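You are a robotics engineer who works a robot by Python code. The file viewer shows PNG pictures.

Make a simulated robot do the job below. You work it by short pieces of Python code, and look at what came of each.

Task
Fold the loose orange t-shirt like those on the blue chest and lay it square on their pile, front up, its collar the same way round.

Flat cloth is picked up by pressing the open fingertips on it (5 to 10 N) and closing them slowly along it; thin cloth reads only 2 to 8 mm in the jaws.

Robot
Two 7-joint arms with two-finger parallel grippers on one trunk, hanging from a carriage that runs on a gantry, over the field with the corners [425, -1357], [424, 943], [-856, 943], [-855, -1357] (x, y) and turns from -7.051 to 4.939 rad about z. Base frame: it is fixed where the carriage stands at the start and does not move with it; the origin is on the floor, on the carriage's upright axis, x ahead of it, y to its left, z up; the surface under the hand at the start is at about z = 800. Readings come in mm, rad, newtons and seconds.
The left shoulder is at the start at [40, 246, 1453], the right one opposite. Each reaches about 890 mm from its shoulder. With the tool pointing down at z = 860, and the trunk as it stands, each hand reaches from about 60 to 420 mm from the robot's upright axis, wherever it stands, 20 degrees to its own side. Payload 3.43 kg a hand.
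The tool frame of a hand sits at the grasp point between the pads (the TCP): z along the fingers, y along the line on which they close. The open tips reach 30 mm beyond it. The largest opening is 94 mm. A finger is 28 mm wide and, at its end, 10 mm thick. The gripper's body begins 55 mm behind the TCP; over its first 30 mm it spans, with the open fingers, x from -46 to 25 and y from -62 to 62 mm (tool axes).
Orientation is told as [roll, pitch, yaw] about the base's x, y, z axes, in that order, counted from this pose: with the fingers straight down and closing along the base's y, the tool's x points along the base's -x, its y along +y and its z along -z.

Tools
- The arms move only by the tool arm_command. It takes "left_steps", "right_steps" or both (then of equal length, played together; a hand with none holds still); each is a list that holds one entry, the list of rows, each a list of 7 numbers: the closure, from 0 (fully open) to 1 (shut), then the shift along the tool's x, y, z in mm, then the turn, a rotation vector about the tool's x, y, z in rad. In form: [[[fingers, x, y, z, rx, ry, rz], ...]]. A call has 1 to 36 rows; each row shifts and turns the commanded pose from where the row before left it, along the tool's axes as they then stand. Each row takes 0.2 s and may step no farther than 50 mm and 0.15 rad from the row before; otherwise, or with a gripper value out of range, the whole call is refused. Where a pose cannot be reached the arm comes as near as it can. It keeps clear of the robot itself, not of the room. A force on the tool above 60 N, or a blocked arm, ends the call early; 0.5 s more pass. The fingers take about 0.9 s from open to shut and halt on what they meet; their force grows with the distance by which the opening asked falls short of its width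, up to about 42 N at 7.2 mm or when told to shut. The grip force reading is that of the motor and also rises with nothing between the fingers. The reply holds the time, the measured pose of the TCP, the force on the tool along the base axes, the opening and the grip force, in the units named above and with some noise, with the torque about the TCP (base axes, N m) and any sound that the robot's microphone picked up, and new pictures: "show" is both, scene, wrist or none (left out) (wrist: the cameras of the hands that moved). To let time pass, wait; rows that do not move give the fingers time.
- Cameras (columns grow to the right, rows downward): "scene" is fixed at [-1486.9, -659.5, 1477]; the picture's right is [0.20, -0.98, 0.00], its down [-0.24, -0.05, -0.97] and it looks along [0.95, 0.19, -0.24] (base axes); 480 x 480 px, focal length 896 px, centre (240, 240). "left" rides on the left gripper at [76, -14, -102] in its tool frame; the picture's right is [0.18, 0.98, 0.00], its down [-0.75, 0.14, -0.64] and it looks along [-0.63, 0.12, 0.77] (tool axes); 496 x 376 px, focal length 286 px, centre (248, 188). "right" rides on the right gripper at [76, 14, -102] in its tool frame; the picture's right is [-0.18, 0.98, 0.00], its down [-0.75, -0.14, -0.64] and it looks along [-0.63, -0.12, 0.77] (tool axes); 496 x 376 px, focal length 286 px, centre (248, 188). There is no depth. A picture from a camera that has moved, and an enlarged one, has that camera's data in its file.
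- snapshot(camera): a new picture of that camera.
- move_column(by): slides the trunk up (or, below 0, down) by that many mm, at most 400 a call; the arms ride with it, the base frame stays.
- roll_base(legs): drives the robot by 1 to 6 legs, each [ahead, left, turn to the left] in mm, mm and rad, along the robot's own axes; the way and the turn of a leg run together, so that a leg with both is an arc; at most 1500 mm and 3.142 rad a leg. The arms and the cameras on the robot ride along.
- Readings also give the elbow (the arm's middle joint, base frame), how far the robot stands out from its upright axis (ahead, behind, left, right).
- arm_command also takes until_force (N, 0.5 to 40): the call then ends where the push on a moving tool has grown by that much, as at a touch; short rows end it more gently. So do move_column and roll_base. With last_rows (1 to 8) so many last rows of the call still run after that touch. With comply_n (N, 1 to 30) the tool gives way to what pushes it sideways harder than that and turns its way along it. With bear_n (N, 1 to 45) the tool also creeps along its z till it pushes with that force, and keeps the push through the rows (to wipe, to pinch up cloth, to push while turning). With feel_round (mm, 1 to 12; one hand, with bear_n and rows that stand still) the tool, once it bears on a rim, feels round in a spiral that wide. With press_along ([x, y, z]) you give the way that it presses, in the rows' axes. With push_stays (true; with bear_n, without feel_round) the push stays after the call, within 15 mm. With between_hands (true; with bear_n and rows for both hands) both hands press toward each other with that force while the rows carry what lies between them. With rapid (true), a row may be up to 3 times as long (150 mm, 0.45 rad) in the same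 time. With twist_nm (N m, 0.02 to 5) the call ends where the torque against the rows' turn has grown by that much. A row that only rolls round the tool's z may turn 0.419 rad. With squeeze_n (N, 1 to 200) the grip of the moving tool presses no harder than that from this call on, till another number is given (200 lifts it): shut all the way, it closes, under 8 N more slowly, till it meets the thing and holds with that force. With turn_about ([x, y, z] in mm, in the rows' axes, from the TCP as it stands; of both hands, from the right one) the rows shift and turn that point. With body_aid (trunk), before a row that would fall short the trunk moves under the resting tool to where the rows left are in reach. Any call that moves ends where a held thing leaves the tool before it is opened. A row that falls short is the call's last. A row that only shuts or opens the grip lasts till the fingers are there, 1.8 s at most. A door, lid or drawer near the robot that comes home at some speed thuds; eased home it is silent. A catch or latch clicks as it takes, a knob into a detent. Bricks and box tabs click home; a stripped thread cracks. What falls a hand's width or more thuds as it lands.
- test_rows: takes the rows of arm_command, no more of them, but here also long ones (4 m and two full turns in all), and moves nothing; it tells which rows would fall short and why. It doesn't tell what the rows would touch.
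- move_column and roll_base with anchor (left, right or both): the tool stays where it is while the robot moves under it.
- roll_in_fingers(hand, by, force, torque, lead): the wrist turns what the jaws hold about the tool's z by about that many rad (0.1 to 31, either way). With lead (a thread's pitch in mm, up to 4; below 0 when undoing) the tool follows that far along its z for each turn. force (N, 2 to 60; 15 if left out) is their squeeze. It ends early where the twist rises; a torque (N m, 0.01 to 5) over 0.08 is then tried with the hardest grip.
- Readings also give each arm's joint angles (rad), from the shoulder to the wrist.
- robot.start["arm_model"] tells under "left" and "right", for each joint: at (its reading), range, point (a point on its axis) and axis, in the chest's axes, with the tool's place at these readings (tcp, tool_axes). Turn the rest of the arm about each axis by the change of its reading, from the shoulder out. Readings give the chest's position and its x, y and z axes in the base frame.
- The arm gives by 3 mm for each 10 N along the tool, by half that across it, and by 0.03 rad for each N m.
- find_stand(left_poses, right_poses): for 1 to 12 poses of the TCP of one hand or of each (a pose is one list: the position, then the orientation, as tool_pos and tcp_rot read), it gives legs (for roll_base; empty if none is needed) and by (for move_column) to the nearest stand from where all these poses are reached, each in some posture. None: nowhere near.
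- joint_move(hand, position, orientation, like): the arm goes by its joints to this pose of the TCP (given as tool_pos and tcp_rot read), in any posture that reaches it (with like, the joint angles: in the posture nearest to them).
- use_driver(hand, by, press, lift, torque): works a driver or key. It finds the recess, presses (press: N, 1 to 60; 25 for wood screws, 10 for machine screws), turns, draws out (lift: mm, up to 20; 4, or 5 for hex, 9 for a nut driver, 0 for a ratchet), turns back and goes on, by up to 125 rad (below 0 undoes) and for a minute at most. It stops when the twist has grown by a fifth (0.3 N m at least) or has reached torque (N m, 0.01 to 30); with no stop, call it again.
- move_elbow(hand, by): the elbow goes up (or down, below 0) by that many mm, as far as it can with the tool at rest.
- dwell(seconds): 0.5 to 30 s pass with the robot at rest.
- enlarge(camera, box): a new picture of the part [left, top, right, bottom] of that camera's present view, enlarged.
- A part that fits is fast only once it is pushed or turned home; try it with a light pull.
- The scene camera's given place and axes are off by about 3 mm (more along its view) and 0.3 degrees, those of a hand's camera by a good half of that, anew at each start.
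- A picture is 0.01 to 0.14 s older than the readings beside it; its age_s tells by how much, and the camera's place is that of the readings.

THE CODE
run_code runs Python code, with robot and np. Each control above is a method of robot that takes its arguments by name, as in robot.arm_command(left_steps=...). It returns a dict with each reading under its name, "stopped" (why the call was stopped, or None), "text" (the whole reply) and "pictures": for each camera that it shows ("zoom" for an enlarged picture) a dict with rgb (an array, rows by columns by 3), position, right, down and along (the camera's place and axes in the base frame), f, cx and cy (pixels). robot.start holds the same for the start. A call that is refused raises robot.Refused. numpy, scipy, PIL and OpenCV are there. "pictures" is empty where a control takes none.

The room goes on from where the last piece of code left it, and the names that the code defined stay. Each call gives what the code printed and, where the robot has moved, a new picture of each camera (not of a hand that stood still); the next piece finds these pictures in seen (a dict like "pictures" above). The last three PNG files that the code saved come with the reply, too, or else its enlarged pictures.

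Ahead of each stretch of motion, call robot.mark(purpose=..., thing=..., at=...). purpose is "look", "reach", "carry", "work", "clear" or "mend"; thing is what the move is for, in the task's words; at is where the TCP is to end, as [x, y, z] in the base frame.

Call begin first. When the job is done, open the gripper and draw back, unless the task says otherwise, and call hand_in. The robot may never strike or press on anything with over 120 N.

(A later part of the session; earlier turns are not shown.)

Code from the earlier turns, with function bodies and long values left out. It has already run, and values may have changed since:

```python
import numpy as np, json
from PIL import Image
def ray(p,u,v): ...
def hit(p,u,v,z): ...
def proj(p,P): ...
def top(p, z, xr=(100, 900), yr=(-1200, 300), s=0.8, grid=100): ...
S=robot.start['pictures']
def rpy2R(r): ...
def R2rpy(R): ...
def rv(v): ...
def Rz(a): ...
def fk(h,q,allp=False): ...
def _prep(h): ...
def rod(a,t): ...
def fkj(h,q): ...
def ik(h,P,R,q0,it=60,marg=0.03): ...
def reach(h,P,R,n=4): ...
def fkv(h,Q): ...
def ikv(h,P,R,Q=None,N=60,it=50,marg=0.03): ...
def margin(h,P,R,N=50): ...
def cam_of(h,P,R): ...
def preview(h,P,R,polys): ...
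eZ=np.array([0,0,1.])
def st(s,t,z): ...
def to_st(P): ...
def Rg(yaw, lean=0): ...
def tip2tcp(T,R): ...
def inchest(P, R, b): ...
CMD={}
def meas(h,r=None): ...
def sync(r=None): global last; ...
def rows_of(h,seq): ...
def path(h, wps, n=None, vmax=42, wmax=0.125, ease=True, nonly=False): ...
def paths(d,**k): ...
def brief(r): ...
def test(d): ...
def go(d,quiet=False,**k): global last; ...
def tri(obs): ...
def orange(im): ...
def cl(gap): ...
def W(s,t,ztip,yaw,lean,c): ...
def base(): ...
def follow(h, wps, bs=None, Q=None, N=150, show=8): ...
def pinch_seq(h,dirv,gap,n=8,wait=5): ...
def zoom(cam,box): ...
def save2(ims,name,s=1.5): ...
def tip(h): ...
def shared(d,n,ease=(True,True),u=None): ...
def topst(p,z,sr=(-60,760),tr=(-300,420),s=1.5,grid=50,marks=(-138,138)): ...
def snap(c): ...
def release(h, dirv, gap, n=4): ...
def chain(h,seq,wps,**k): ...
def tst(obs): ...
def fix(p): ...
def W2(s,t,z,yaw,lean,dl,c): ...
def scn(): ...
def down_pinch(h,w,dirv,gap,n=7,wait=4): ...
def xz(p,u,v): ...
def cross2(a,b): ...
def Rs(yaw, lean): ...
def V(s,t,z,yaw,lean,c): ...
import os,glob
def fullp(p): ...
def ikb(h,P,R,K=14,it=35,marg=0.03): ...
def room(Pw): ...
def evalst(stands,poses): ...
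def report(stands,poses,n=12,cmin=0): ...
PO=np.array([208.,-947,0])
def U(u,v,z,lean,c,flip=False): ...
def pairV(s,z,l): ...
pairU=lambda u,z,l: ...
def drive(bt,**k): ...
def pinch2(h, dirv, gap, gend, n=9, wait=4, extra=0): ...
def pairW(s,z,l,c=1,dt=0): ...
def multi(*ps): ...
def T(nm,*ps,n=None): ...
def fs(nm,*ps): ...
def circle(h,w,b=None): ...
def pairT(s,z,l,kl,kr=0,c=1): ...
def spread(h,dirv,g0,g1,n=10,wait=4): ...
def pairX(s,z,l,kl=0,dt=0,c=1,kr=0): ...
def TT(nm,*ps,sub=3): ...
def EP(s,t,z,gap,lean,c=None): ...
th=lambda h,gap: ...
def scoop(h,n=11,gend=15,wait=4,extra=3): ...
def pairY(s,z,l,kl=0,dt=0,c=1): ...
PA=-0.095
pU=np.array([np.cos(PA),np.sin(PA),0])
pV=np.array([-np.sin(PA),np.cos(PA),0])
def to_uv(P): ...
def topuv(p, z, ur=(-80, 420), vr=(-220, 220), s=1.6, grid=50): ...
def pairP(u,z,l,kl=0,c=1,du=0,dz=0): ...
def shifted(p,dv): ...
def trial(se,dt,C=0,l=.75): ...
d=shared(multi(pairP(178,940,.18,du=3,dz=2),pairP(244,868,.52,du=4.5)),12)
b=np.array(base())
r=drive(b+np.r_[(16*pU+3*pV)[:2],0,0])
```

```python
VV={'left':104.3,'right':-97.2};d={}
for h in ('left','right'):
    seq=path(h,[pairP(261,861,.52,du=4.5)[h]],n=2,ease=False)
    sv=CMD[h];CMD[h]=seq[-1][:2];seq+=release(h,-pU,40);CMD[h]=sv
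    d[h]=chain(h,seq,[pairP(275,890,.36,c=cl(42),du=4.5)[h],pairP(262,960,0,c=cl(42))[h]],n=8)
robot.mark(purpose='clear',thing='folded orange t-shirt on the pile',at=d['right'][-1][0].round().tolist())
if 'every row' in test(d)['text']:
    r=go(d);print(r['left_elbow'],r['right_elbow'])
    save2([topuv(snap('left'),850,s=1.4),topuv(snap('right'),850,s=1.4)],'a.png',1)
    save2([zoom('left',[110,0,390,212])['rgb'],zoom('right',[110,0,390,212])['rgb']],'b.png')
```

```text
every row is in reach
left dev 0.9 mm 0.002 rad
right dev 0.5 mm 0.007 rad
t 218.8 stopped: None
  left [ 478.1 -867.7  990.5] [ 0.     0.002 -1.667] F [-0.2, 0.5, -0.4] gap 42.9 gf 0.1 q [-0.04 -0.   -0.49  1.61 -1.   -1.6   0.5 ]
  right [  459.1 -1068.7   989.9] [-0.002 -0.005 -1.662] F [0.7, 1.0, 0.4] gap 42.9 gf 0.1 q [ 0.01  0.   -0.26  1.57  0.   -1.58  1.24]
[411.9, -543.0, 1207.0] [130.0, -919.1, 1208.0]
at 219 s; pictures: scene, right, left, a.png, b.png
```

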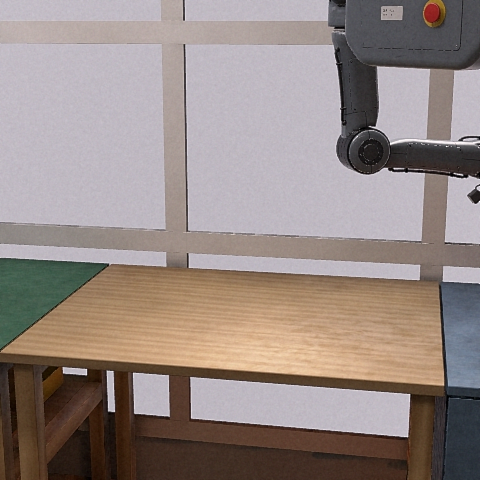

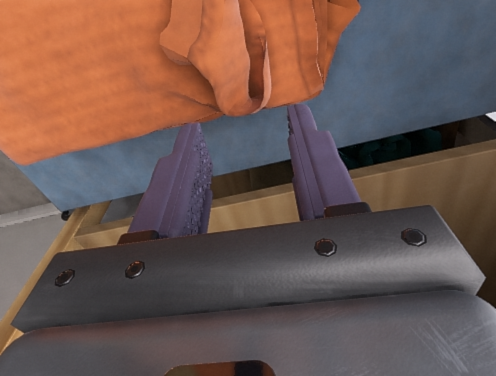

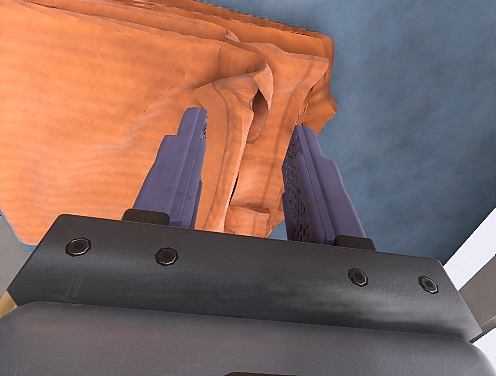

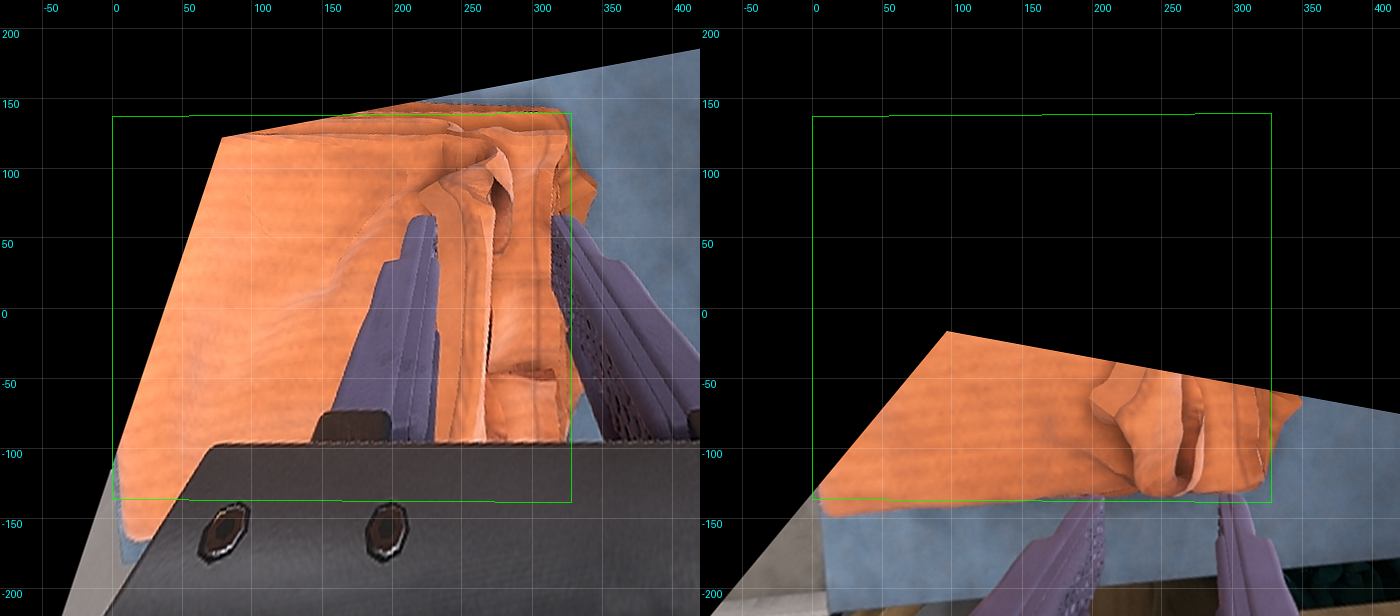

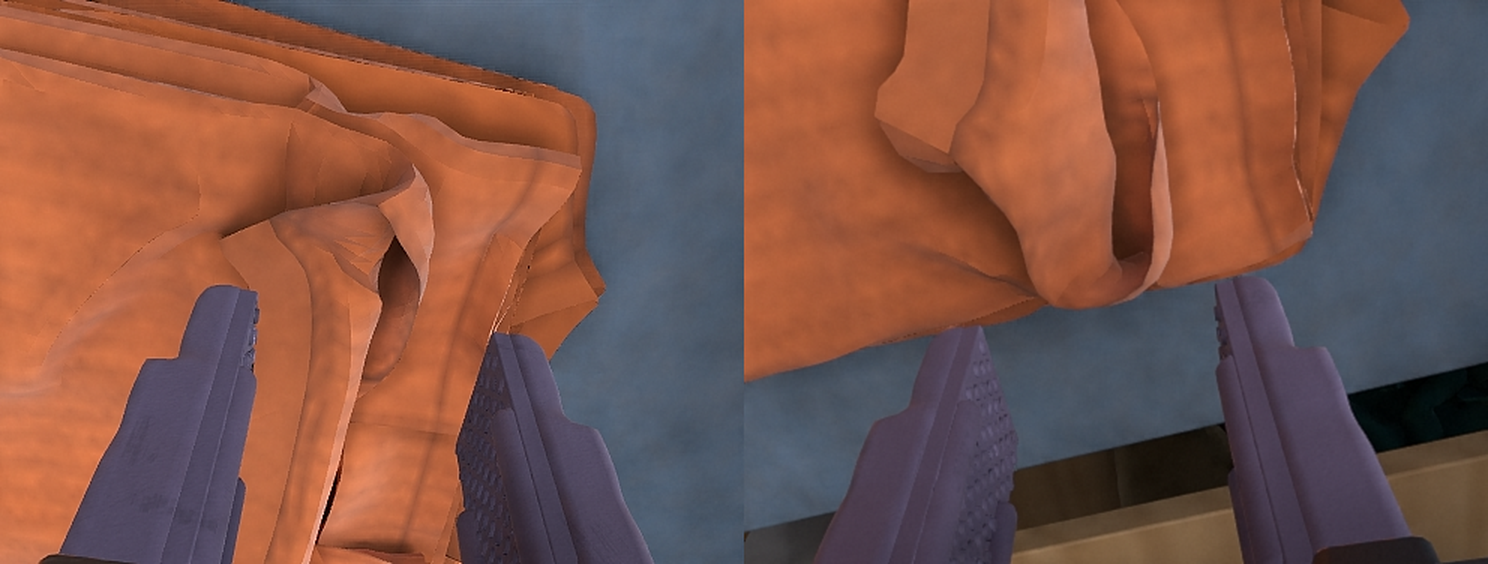

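```python
VV={'left':102,'right':-101}
d=paths(multi(pairP(212,900,-.02,c=cl(10)),pairP(203,872,-.04,c=cl(6),du=1),pairP(203,850,-.04,c=cl(6),du=1)),vmax=22)
robot.mark(purpose='mend',thing='turned-back collar of the folded orange t-shirt',at=pairP(246,842,-.04)['right'][0].round().tolist())
if 'every row' in test(d)['text']:
    r=go(d)
    save2([zoom('left',[120,10,400,222])['rgb'],zoom('right',[120,10,400,222])['rgb']],'b.png')
```

```text
every row is in reach
left dev 0.6 mm 0.003 rad
right dev 0.7 mm 0.005 rad
t 221.7 stopped: None
  left [ 419.5 -865.2  880.2] [ 0.042  0.002 -1.665] F [0.8, 1.0, 2.6] gap 5.7 gf 0.1 q [ 0.19  0.15 -1.1   1.29 -0.57 -1.2   0.65]
  right [  398.2 -1067.2   880.3] [ 0.042  0.002 -1.662] F [-1.7, 0.6, 4.0] gap 6.5 gf 0.2 q [-0.1   0.02 -0.15  1.37 -0.06 -1.24  1.2 ]
at 222 s; pictures: scene, right, left, b.png
```

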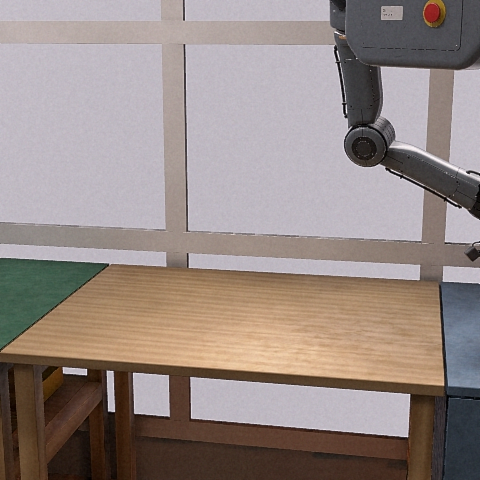

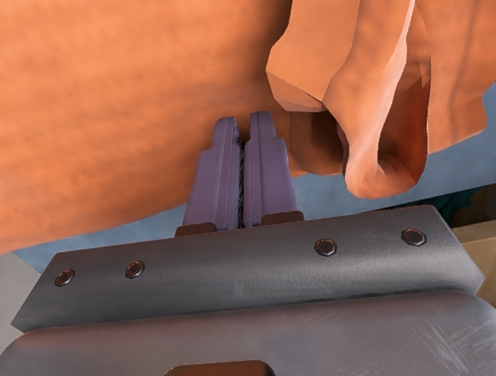

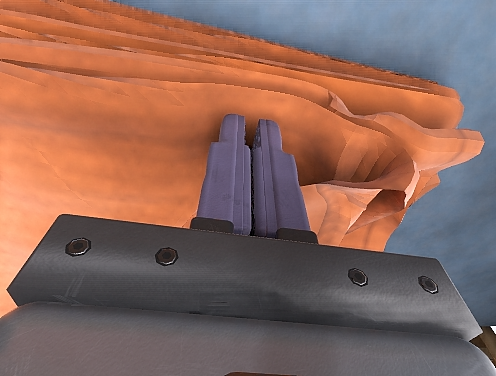

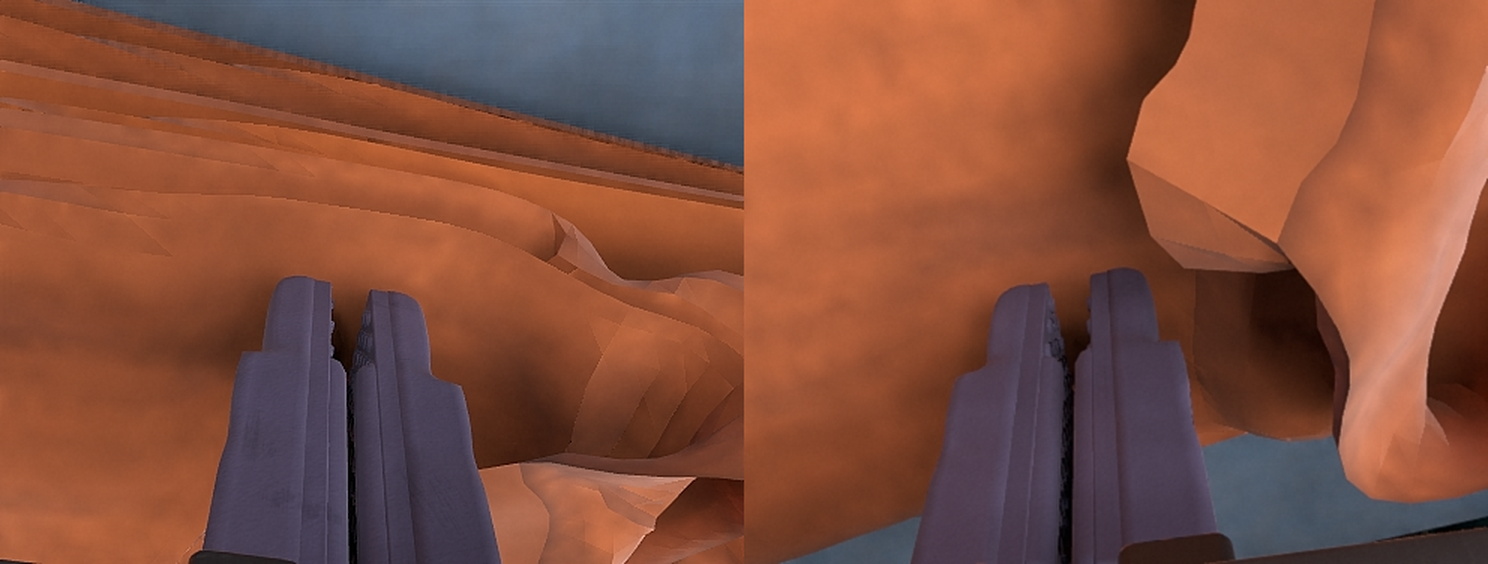

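```python
sync()
r=go({'left':spread('left',pU,6,94,n=11,wait=3),'right':spread('right',pU,6,94,n=11,wait=3)},bear_n=4)
print(to_uv(tip('left')),to_uv(tip('right')))
```

```text
left dev 3.3 mm 0.008 rad
right dev 3.0 mm 0.013 rad
t 225.8 stopped: None
  left [ 460.5 -869.1  880.3] [ 0.035 -0.002 -1.667] F [-3.3, 0.3, 4.0] gap 93.9 gf 0.0 q [ 0.22  0.16 -1.02  1.26 -0.63 -1.17  0.61]
  right [  439.7 -1070.9   880.2] [ 0.03   0.    -1.665] F [-3.0, -0.4, 3.6] gap 93.9 gf 0.1 q [ 0.02 -0.01 -0.21  1.24 -0.02 -1.24  1.21]
[245.02178969 101.43894886 850.31843309] [ 243.30790777 -101.36219905  850.21349899]
at 226 s; pictures: scene, right, left
```

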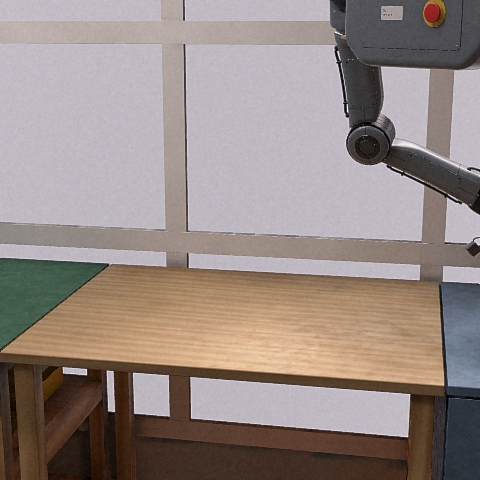

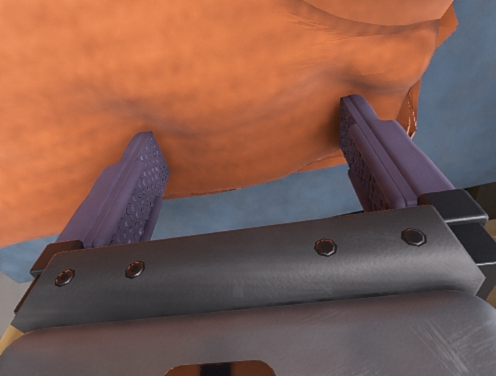

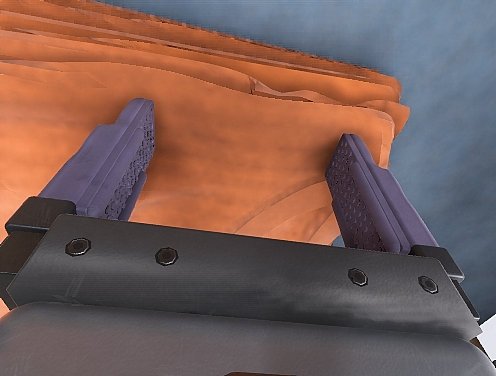

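```python
def HP(u,v,z,l,k,c=0):
    R=rv(-pU*k)@rv(pV*l)@rpy2R([0,0,PA-np.pi/2]);return (tip2tcp(PO+u*pU+v*pV+z*eZ,R),R,c)
outline=[[PO+a*pU+b_*pV+855*eZ for a,b_ in ((0,-140),(350,-140),(350,140),(0,140))]]
c=[HP(160,170,1090,0,0),HP(160,190,1110,0,0.05),HP(150,150,1100,0,0.1),HP(160,200,1060,0,0)]
Image.fromarray(np.hstack([preview('left',w[0],w[1],outline) for w in c[:3]])).save('a.png')
for w in c:
    d=paths({'left':[HP(243,102,900,-.03,0),w],'right':[HP(241,-101,900,-.03,0),HP(60,-110,1020,-.1,0)]},vmax=34);test(d)
```

```text
every row is in reach
every row is in reach
every row is in reach
every row is in reach
at 230 s; pictures: scene, a.png
```

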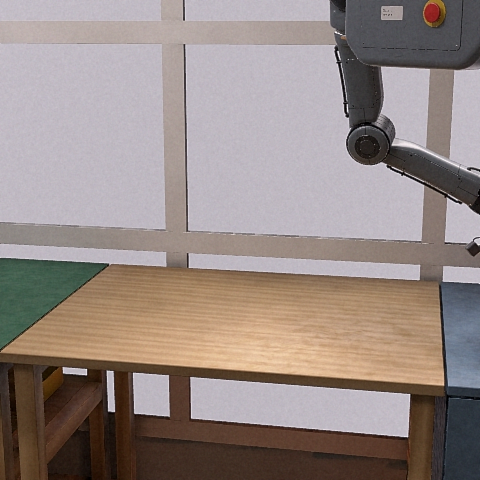

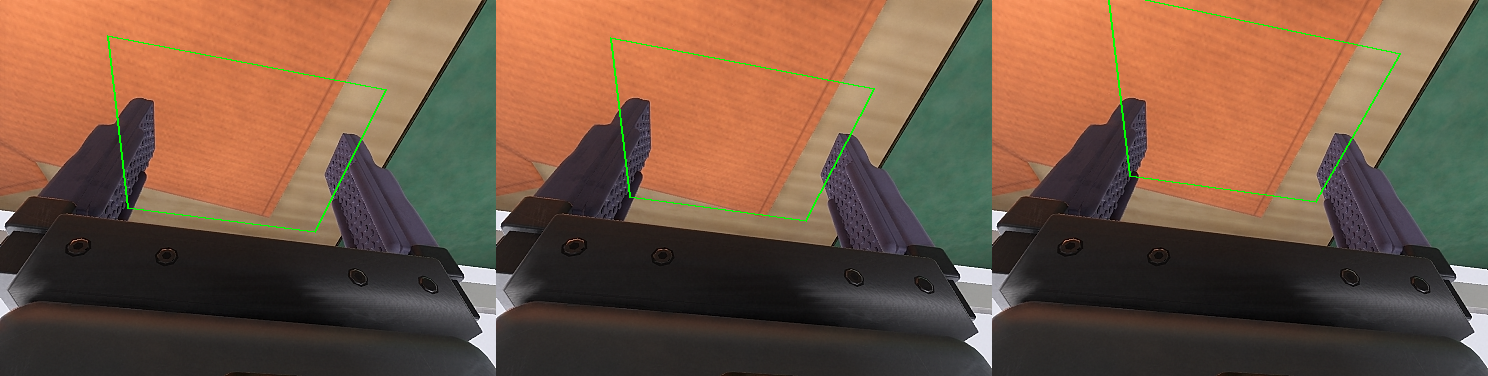

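```python
d=paths({'left':[HP(243,102,900,-.03,0),HP(165,185,1115,0,0.08)],'right':[HP(241,-101,900,-.03,0),HP(90,-110,1050,-.1,0)]},vmax=34)
robot.mark(purpose='clear',thing='folded orange t-shirt on the pile',at=d['left'][-1][0].round().tolist())
if 'every row' in test(d)['text']:
    r=go(d)
    F1=zoom('left',[95,0,395,228]);F2=snap('right')
    save2([F1['rgb']],'b.png',2.5)
    save2([topuv(F1,855,s=1.5),topuv(F2,855,s=1.5)],'a.png',1)
```

```text
every row is in reach
left dev 2.3 mm 0.008 rad
right dev 2.6 mm 0.007 rad
t 234.2 stopped: None
  left [ 391.7 -776.3 1143.3] [ 0.005 -0.077 -1.661] F [-0.7, 1.5, -2.5] gap 93.9 gf 0.1 q [ 1.44  0.07 -2.05  2.33 -1.28 -0.5   2.81]
  right [  283.7 -1063.3  1077.8] [ 0.106 -0.003 -1.663] F [-0.7, 1.5, 1.2] gap 93.9 gf 0.1 q [-0.48 -0.18  0.16  2.25 -0.11 -1.67  0.86]
at 234 s; pictures: scene, right, left, b.png, a.png
```

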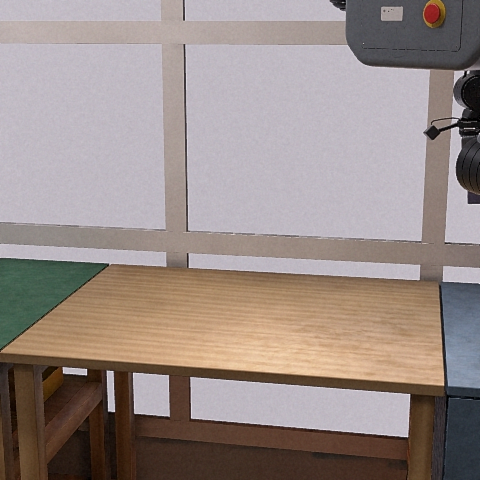

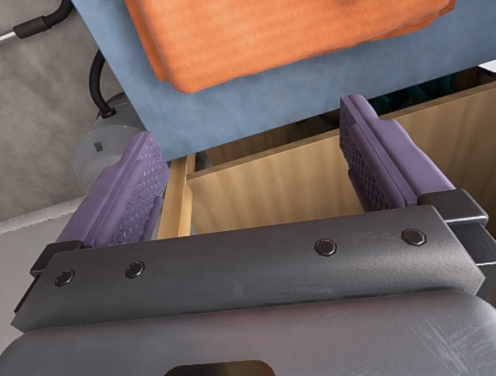

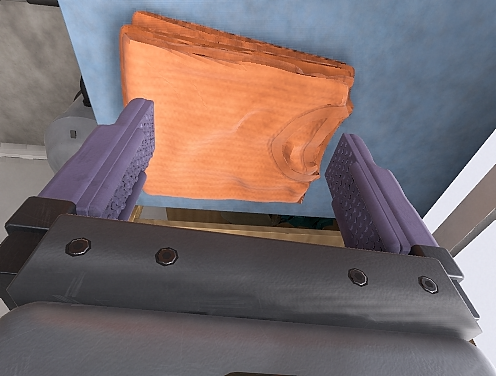

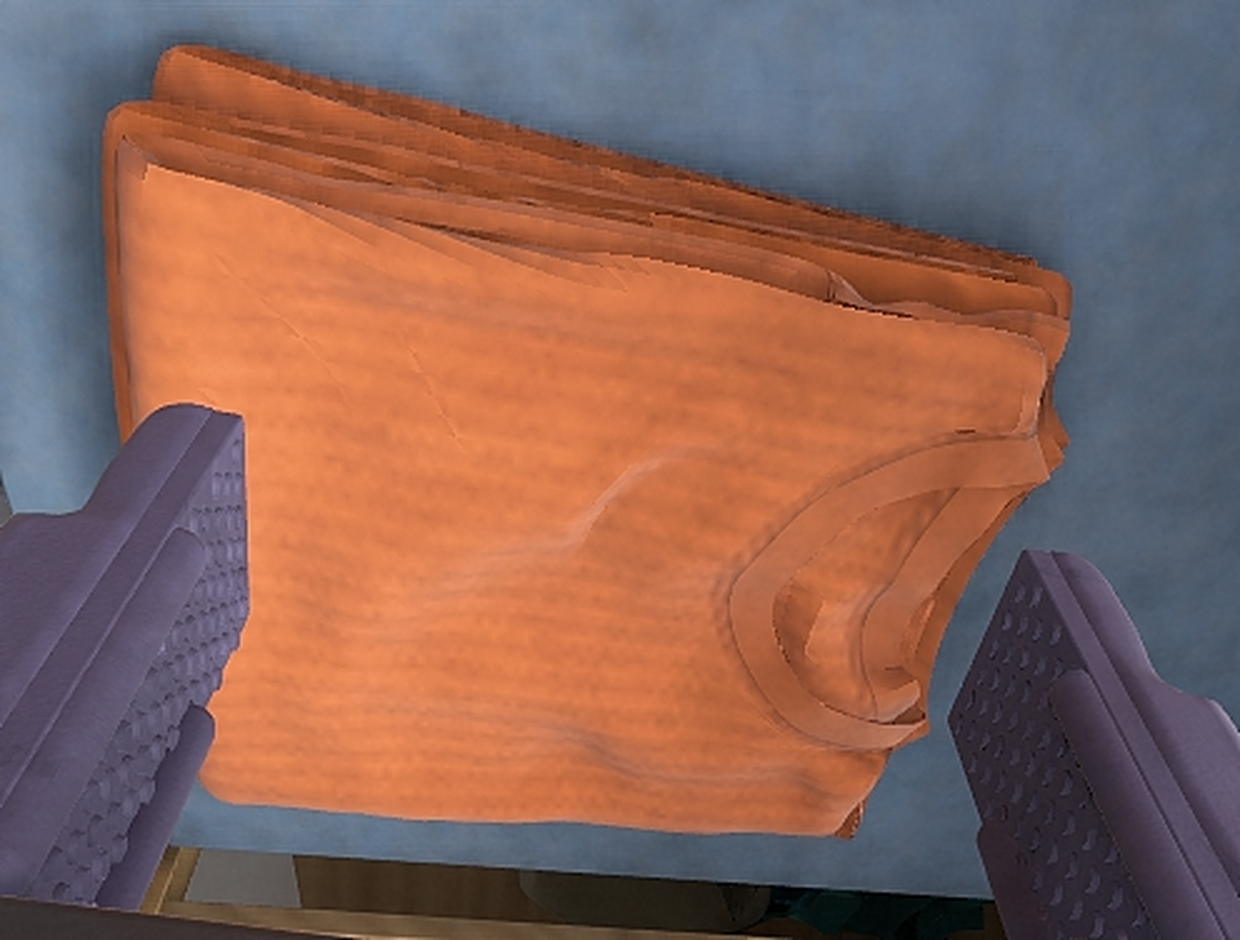

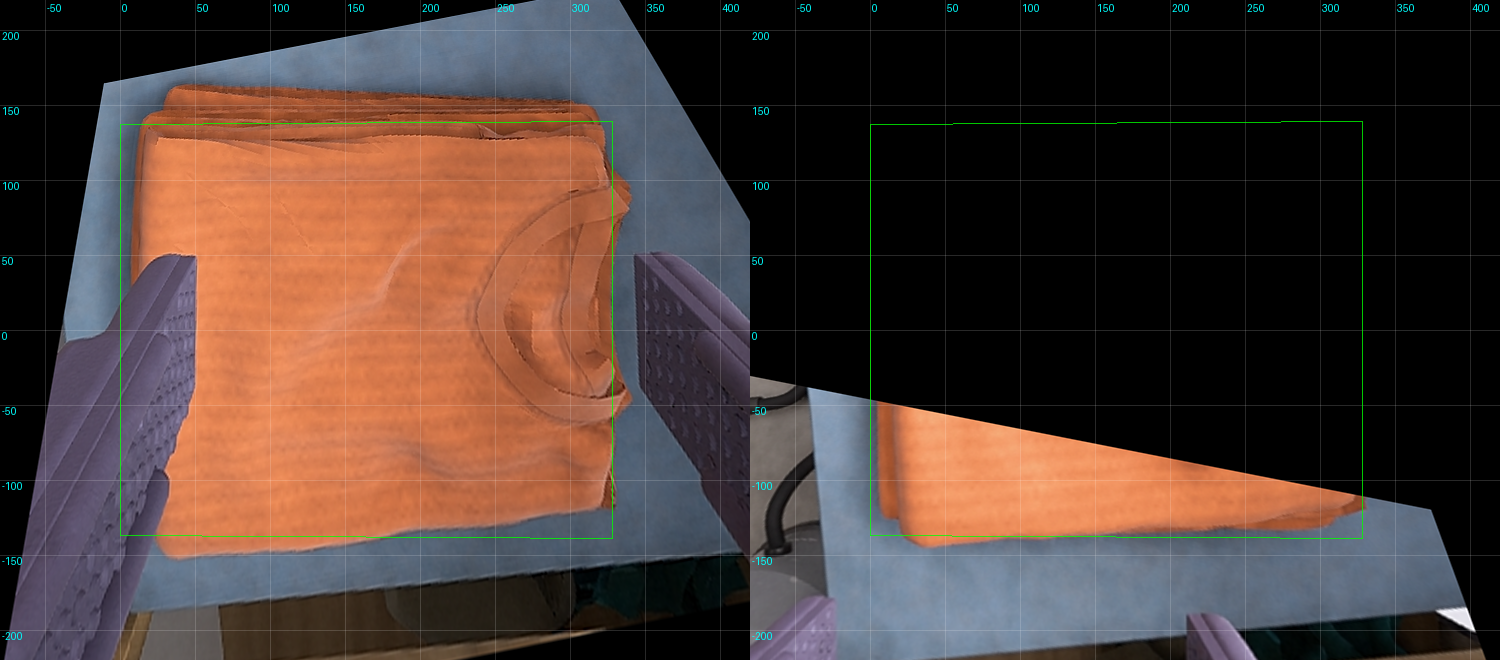

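```python
G1=zoom('left',[255,80,375,215]);G2=zoom('right',[120,0,300,110]);G3=zoom('left',[110,0,250,100]);G4=zoom('right',[300,0,470,80])
save2([G1['rgb']],'a.png',2.4);save2([G2['rgb'],G4['rgb']],'b.png');save2([G3['rgb'],zoom('left',[240,30,370,125])['rgb']],'c.png')
print(to_uv(F1['position']),to_uv(F2['position']))
for z in (845,855,865,875):
    print(z,[to_uv(hit(F1,u/2.5,v/2.5,z))[:2].round().tolist() for u,v in ((122,137),(205,790),(1048,350),(850,835),(1050,480),(925,728))], to_uv(hit(F2,183,93,z))[:2].round(),to_uv(hit(F1,225/2.5,800/2.5,z))[:2].round())
```

```text
[ 151.54871364  271.29879726 1239.        ] [  90.40199442  -31.56706204 1181.6       ]
845 [[15.0, 131.0], [23.0, -157.0], [322.0, 122.0], [333.0, -126.0], [345.0, 75.0], [344.0, -52.0]] [  27. -146.] [  32. -162.]
855 [[19.0, 135.0], [26.0, -146.0], [318.0, 126.0], [328.0, -116.0], [340.0, 80.0], [339.0, -44.0]] [  29. -143.] [  35. -151.]
865 [[22.0, 138.0], [29.0, -135.0], [314.0, 130.0], [324.0, -106.0], [335.0, 85.0], [334.0, -36.0]] [  31. -139.] [  38. -140.]
875 [[26.0, 142.0], [33.0, -124.0], [309.0, 134.0], [319.0, -96.0], [330.0, 90.0], [329.0, -28.0]] [  33. -136.] [  41. -129.]
at 234 s; pictures: a.png, b.png, c.png
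```

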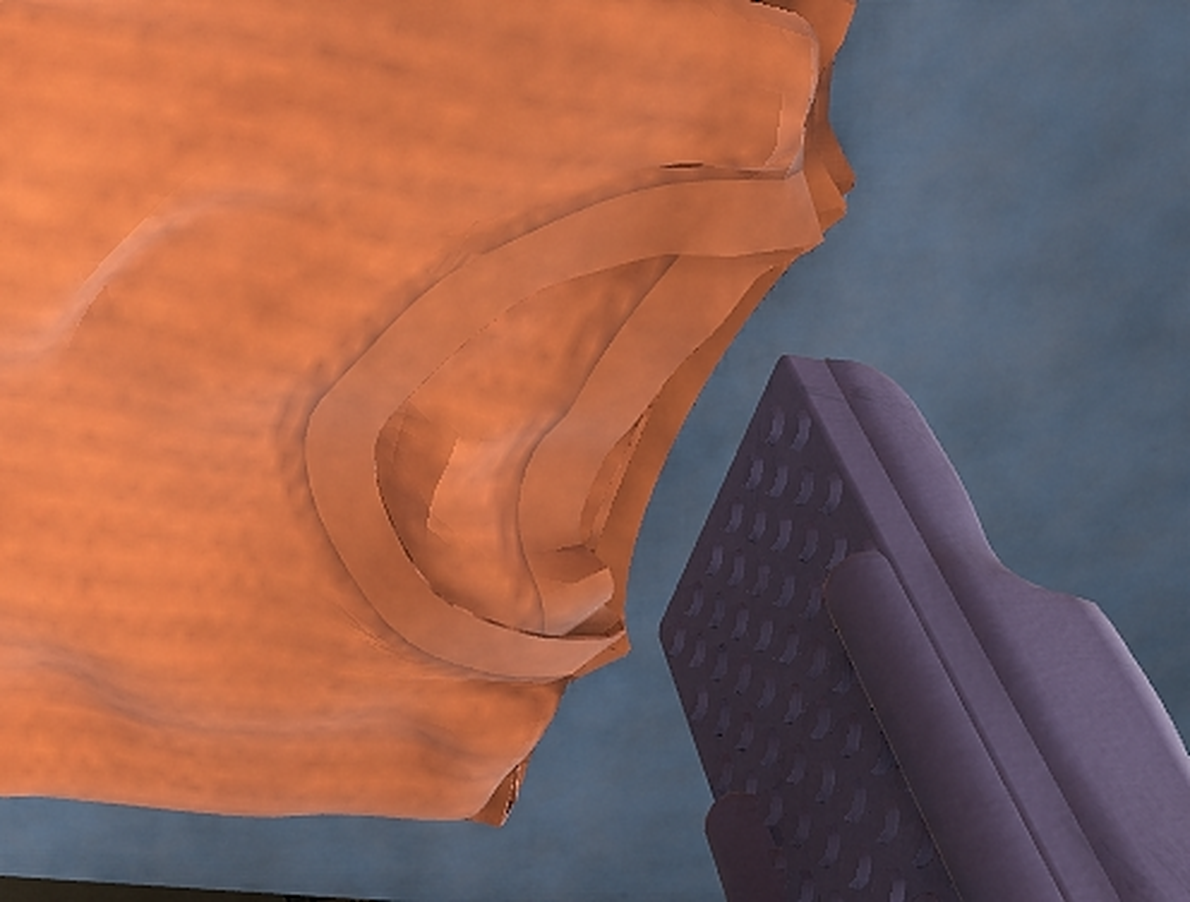

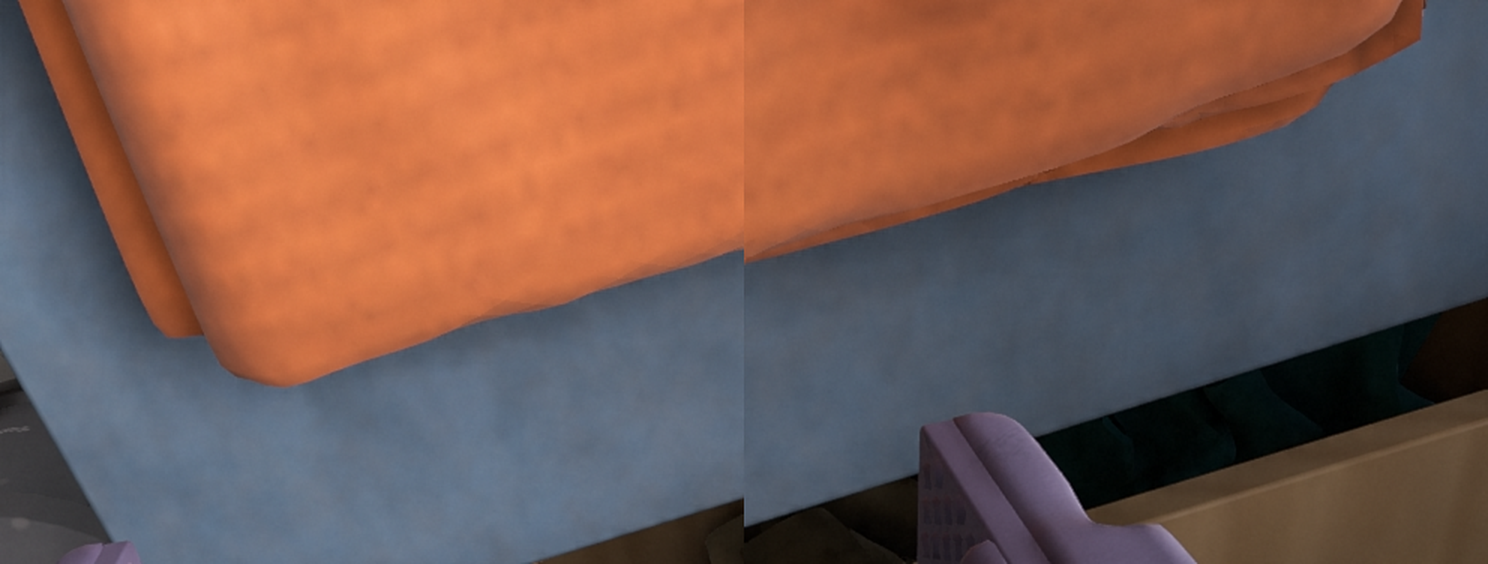

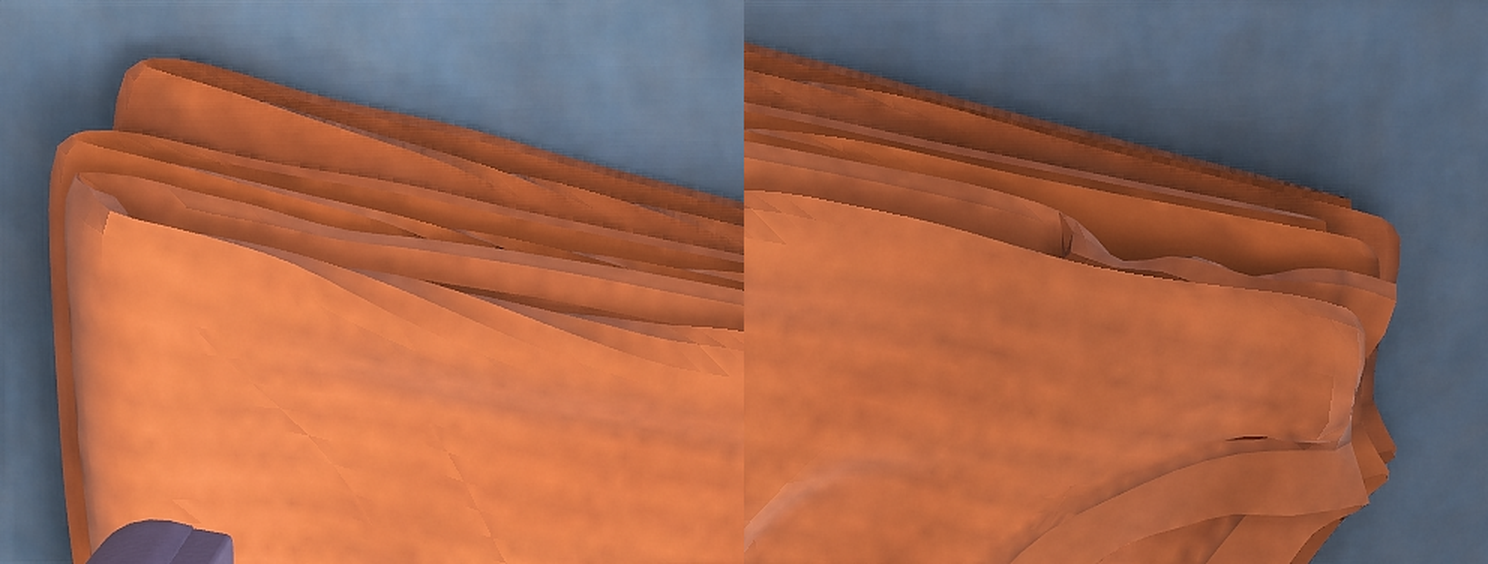

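```python
def loadp(f):
    j=json.load(open(f));p={k:(np.array(v) if isinstance(v,list) else v) for k,v in j.items()};p['rgb']=np.array(Image.open(f[:-5]+'.png').convert('RGB'));return p
L=[loadp(f) for f in sorted(glob.glob('pics/*_left.json'))[-8:]];Rr=[loadp(f) for f in sorted(glob.glob('pics/*_right.json'))[-8:]]
for p in L+Rr: print(to_uv(p['position']).round(),end=' ')
pl=[p for p in L if abs(to_uv(p['position'])[2]-982)<6 and to_uv(p['position'])[0]>215][-1];pr=[p for p in Rr if abs(to_uv(p['position'])[2]-982)<6 and to_uv(p['position'])[0]>240][-1]
a=Image.fromarray(pl['rgb'][40:260,220:440]).resize((770,770),Image.LANCZOS);b_=Image.fromarray(pr['rgb'][0:220,260:480]).resize((770,770),Image.LANCZOS)
Image.fromarray(np.hstack([a,b_])).save('a.png')
```

```text
[318. 180. 990.] [318. 180. 990.] [ 247.  181. 1092.] [ 247.  181. 1092.] [184. 178. 982.] [226. 178. 982.] [226. 178. 982.] [ 152.  271. 1239.] [335. -21. 977.] [ 277.  -20. 1092.] [ 277.  -20. 1092.] [211. -25. 984.] [255. -25. 984.] [255. -25. 984.] [  90.  -32. 1182.] [  90.  -32. 1182.]
at 234 s; pictures: a.png
```

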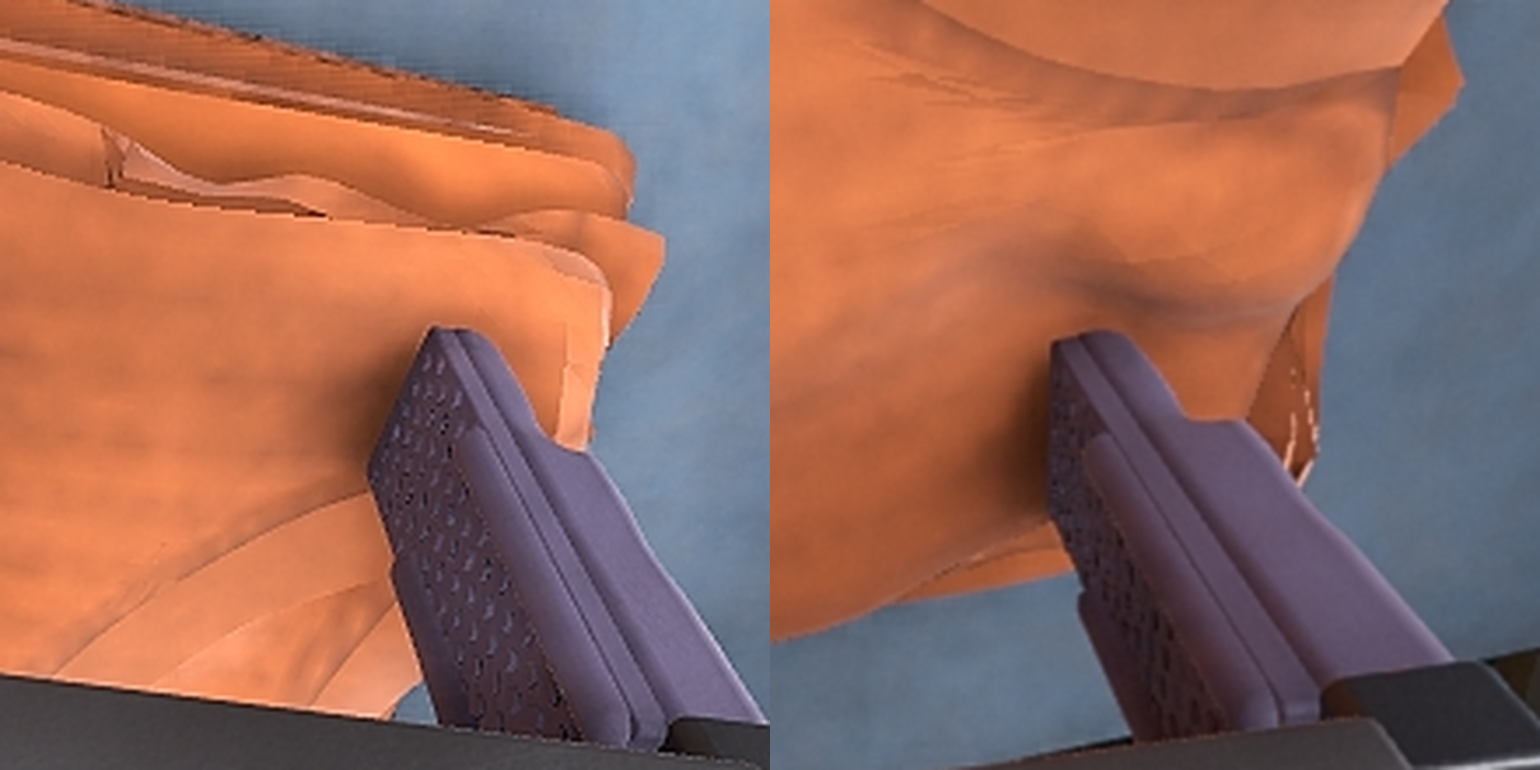

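```python
def tuv(obs):
    X,e=tri(obs);return to_uv(X).round(),e
for k in ('f','cx','cy'): pl.setdefault(k,S['left'][k]);pr.setdefault(k,S['right'][k])
print('hem corner',tuv([(pl,220+665/3.5,40+238/3.5),(F1,1068/2.5,318/2.5)]))
print('shoulder',tuv([(pl,220+605/3.5,40+280/3.5),(F1,1046/2.5,350/2.5)]))
print('kink',tuv([(pl,220+108/3.5,40+127/3.5),(F1,830/2.5,272/2.5)]))
print('pile corner',tuv([(pl,220+625/3.5,40+185/3.5),(F1,1054/2.5,292/2.5)]))
print('right neck',tuv([(pr,260+(1397-770)/3.5,68/3.5),(F1,892/2.5,747/2.5)]))
print('fold corner R',tuv([(F2,183,93),(F1,225/2.5,800/2.5)]))
```

```text
hem corner (array([324., 133., 846.]), [1.4, 1.4])
shoulder (array([325., 119., 837.]), [0.5, 0.5])
kink (array([241., 133., 845.]), [0.3, 0.3])
pile corner (array([320., 137., 836.]), [1.7, 1.7])
right neck (array([330., -60., 853.]), [0.7, 0.7])
fold corner R (array([  34., -139.,  865.]), [3.5, 3.5])
at 234 s; pictures: none, as the robot has not moved
```

Request:
hand_in()

```text
Handed in.
```

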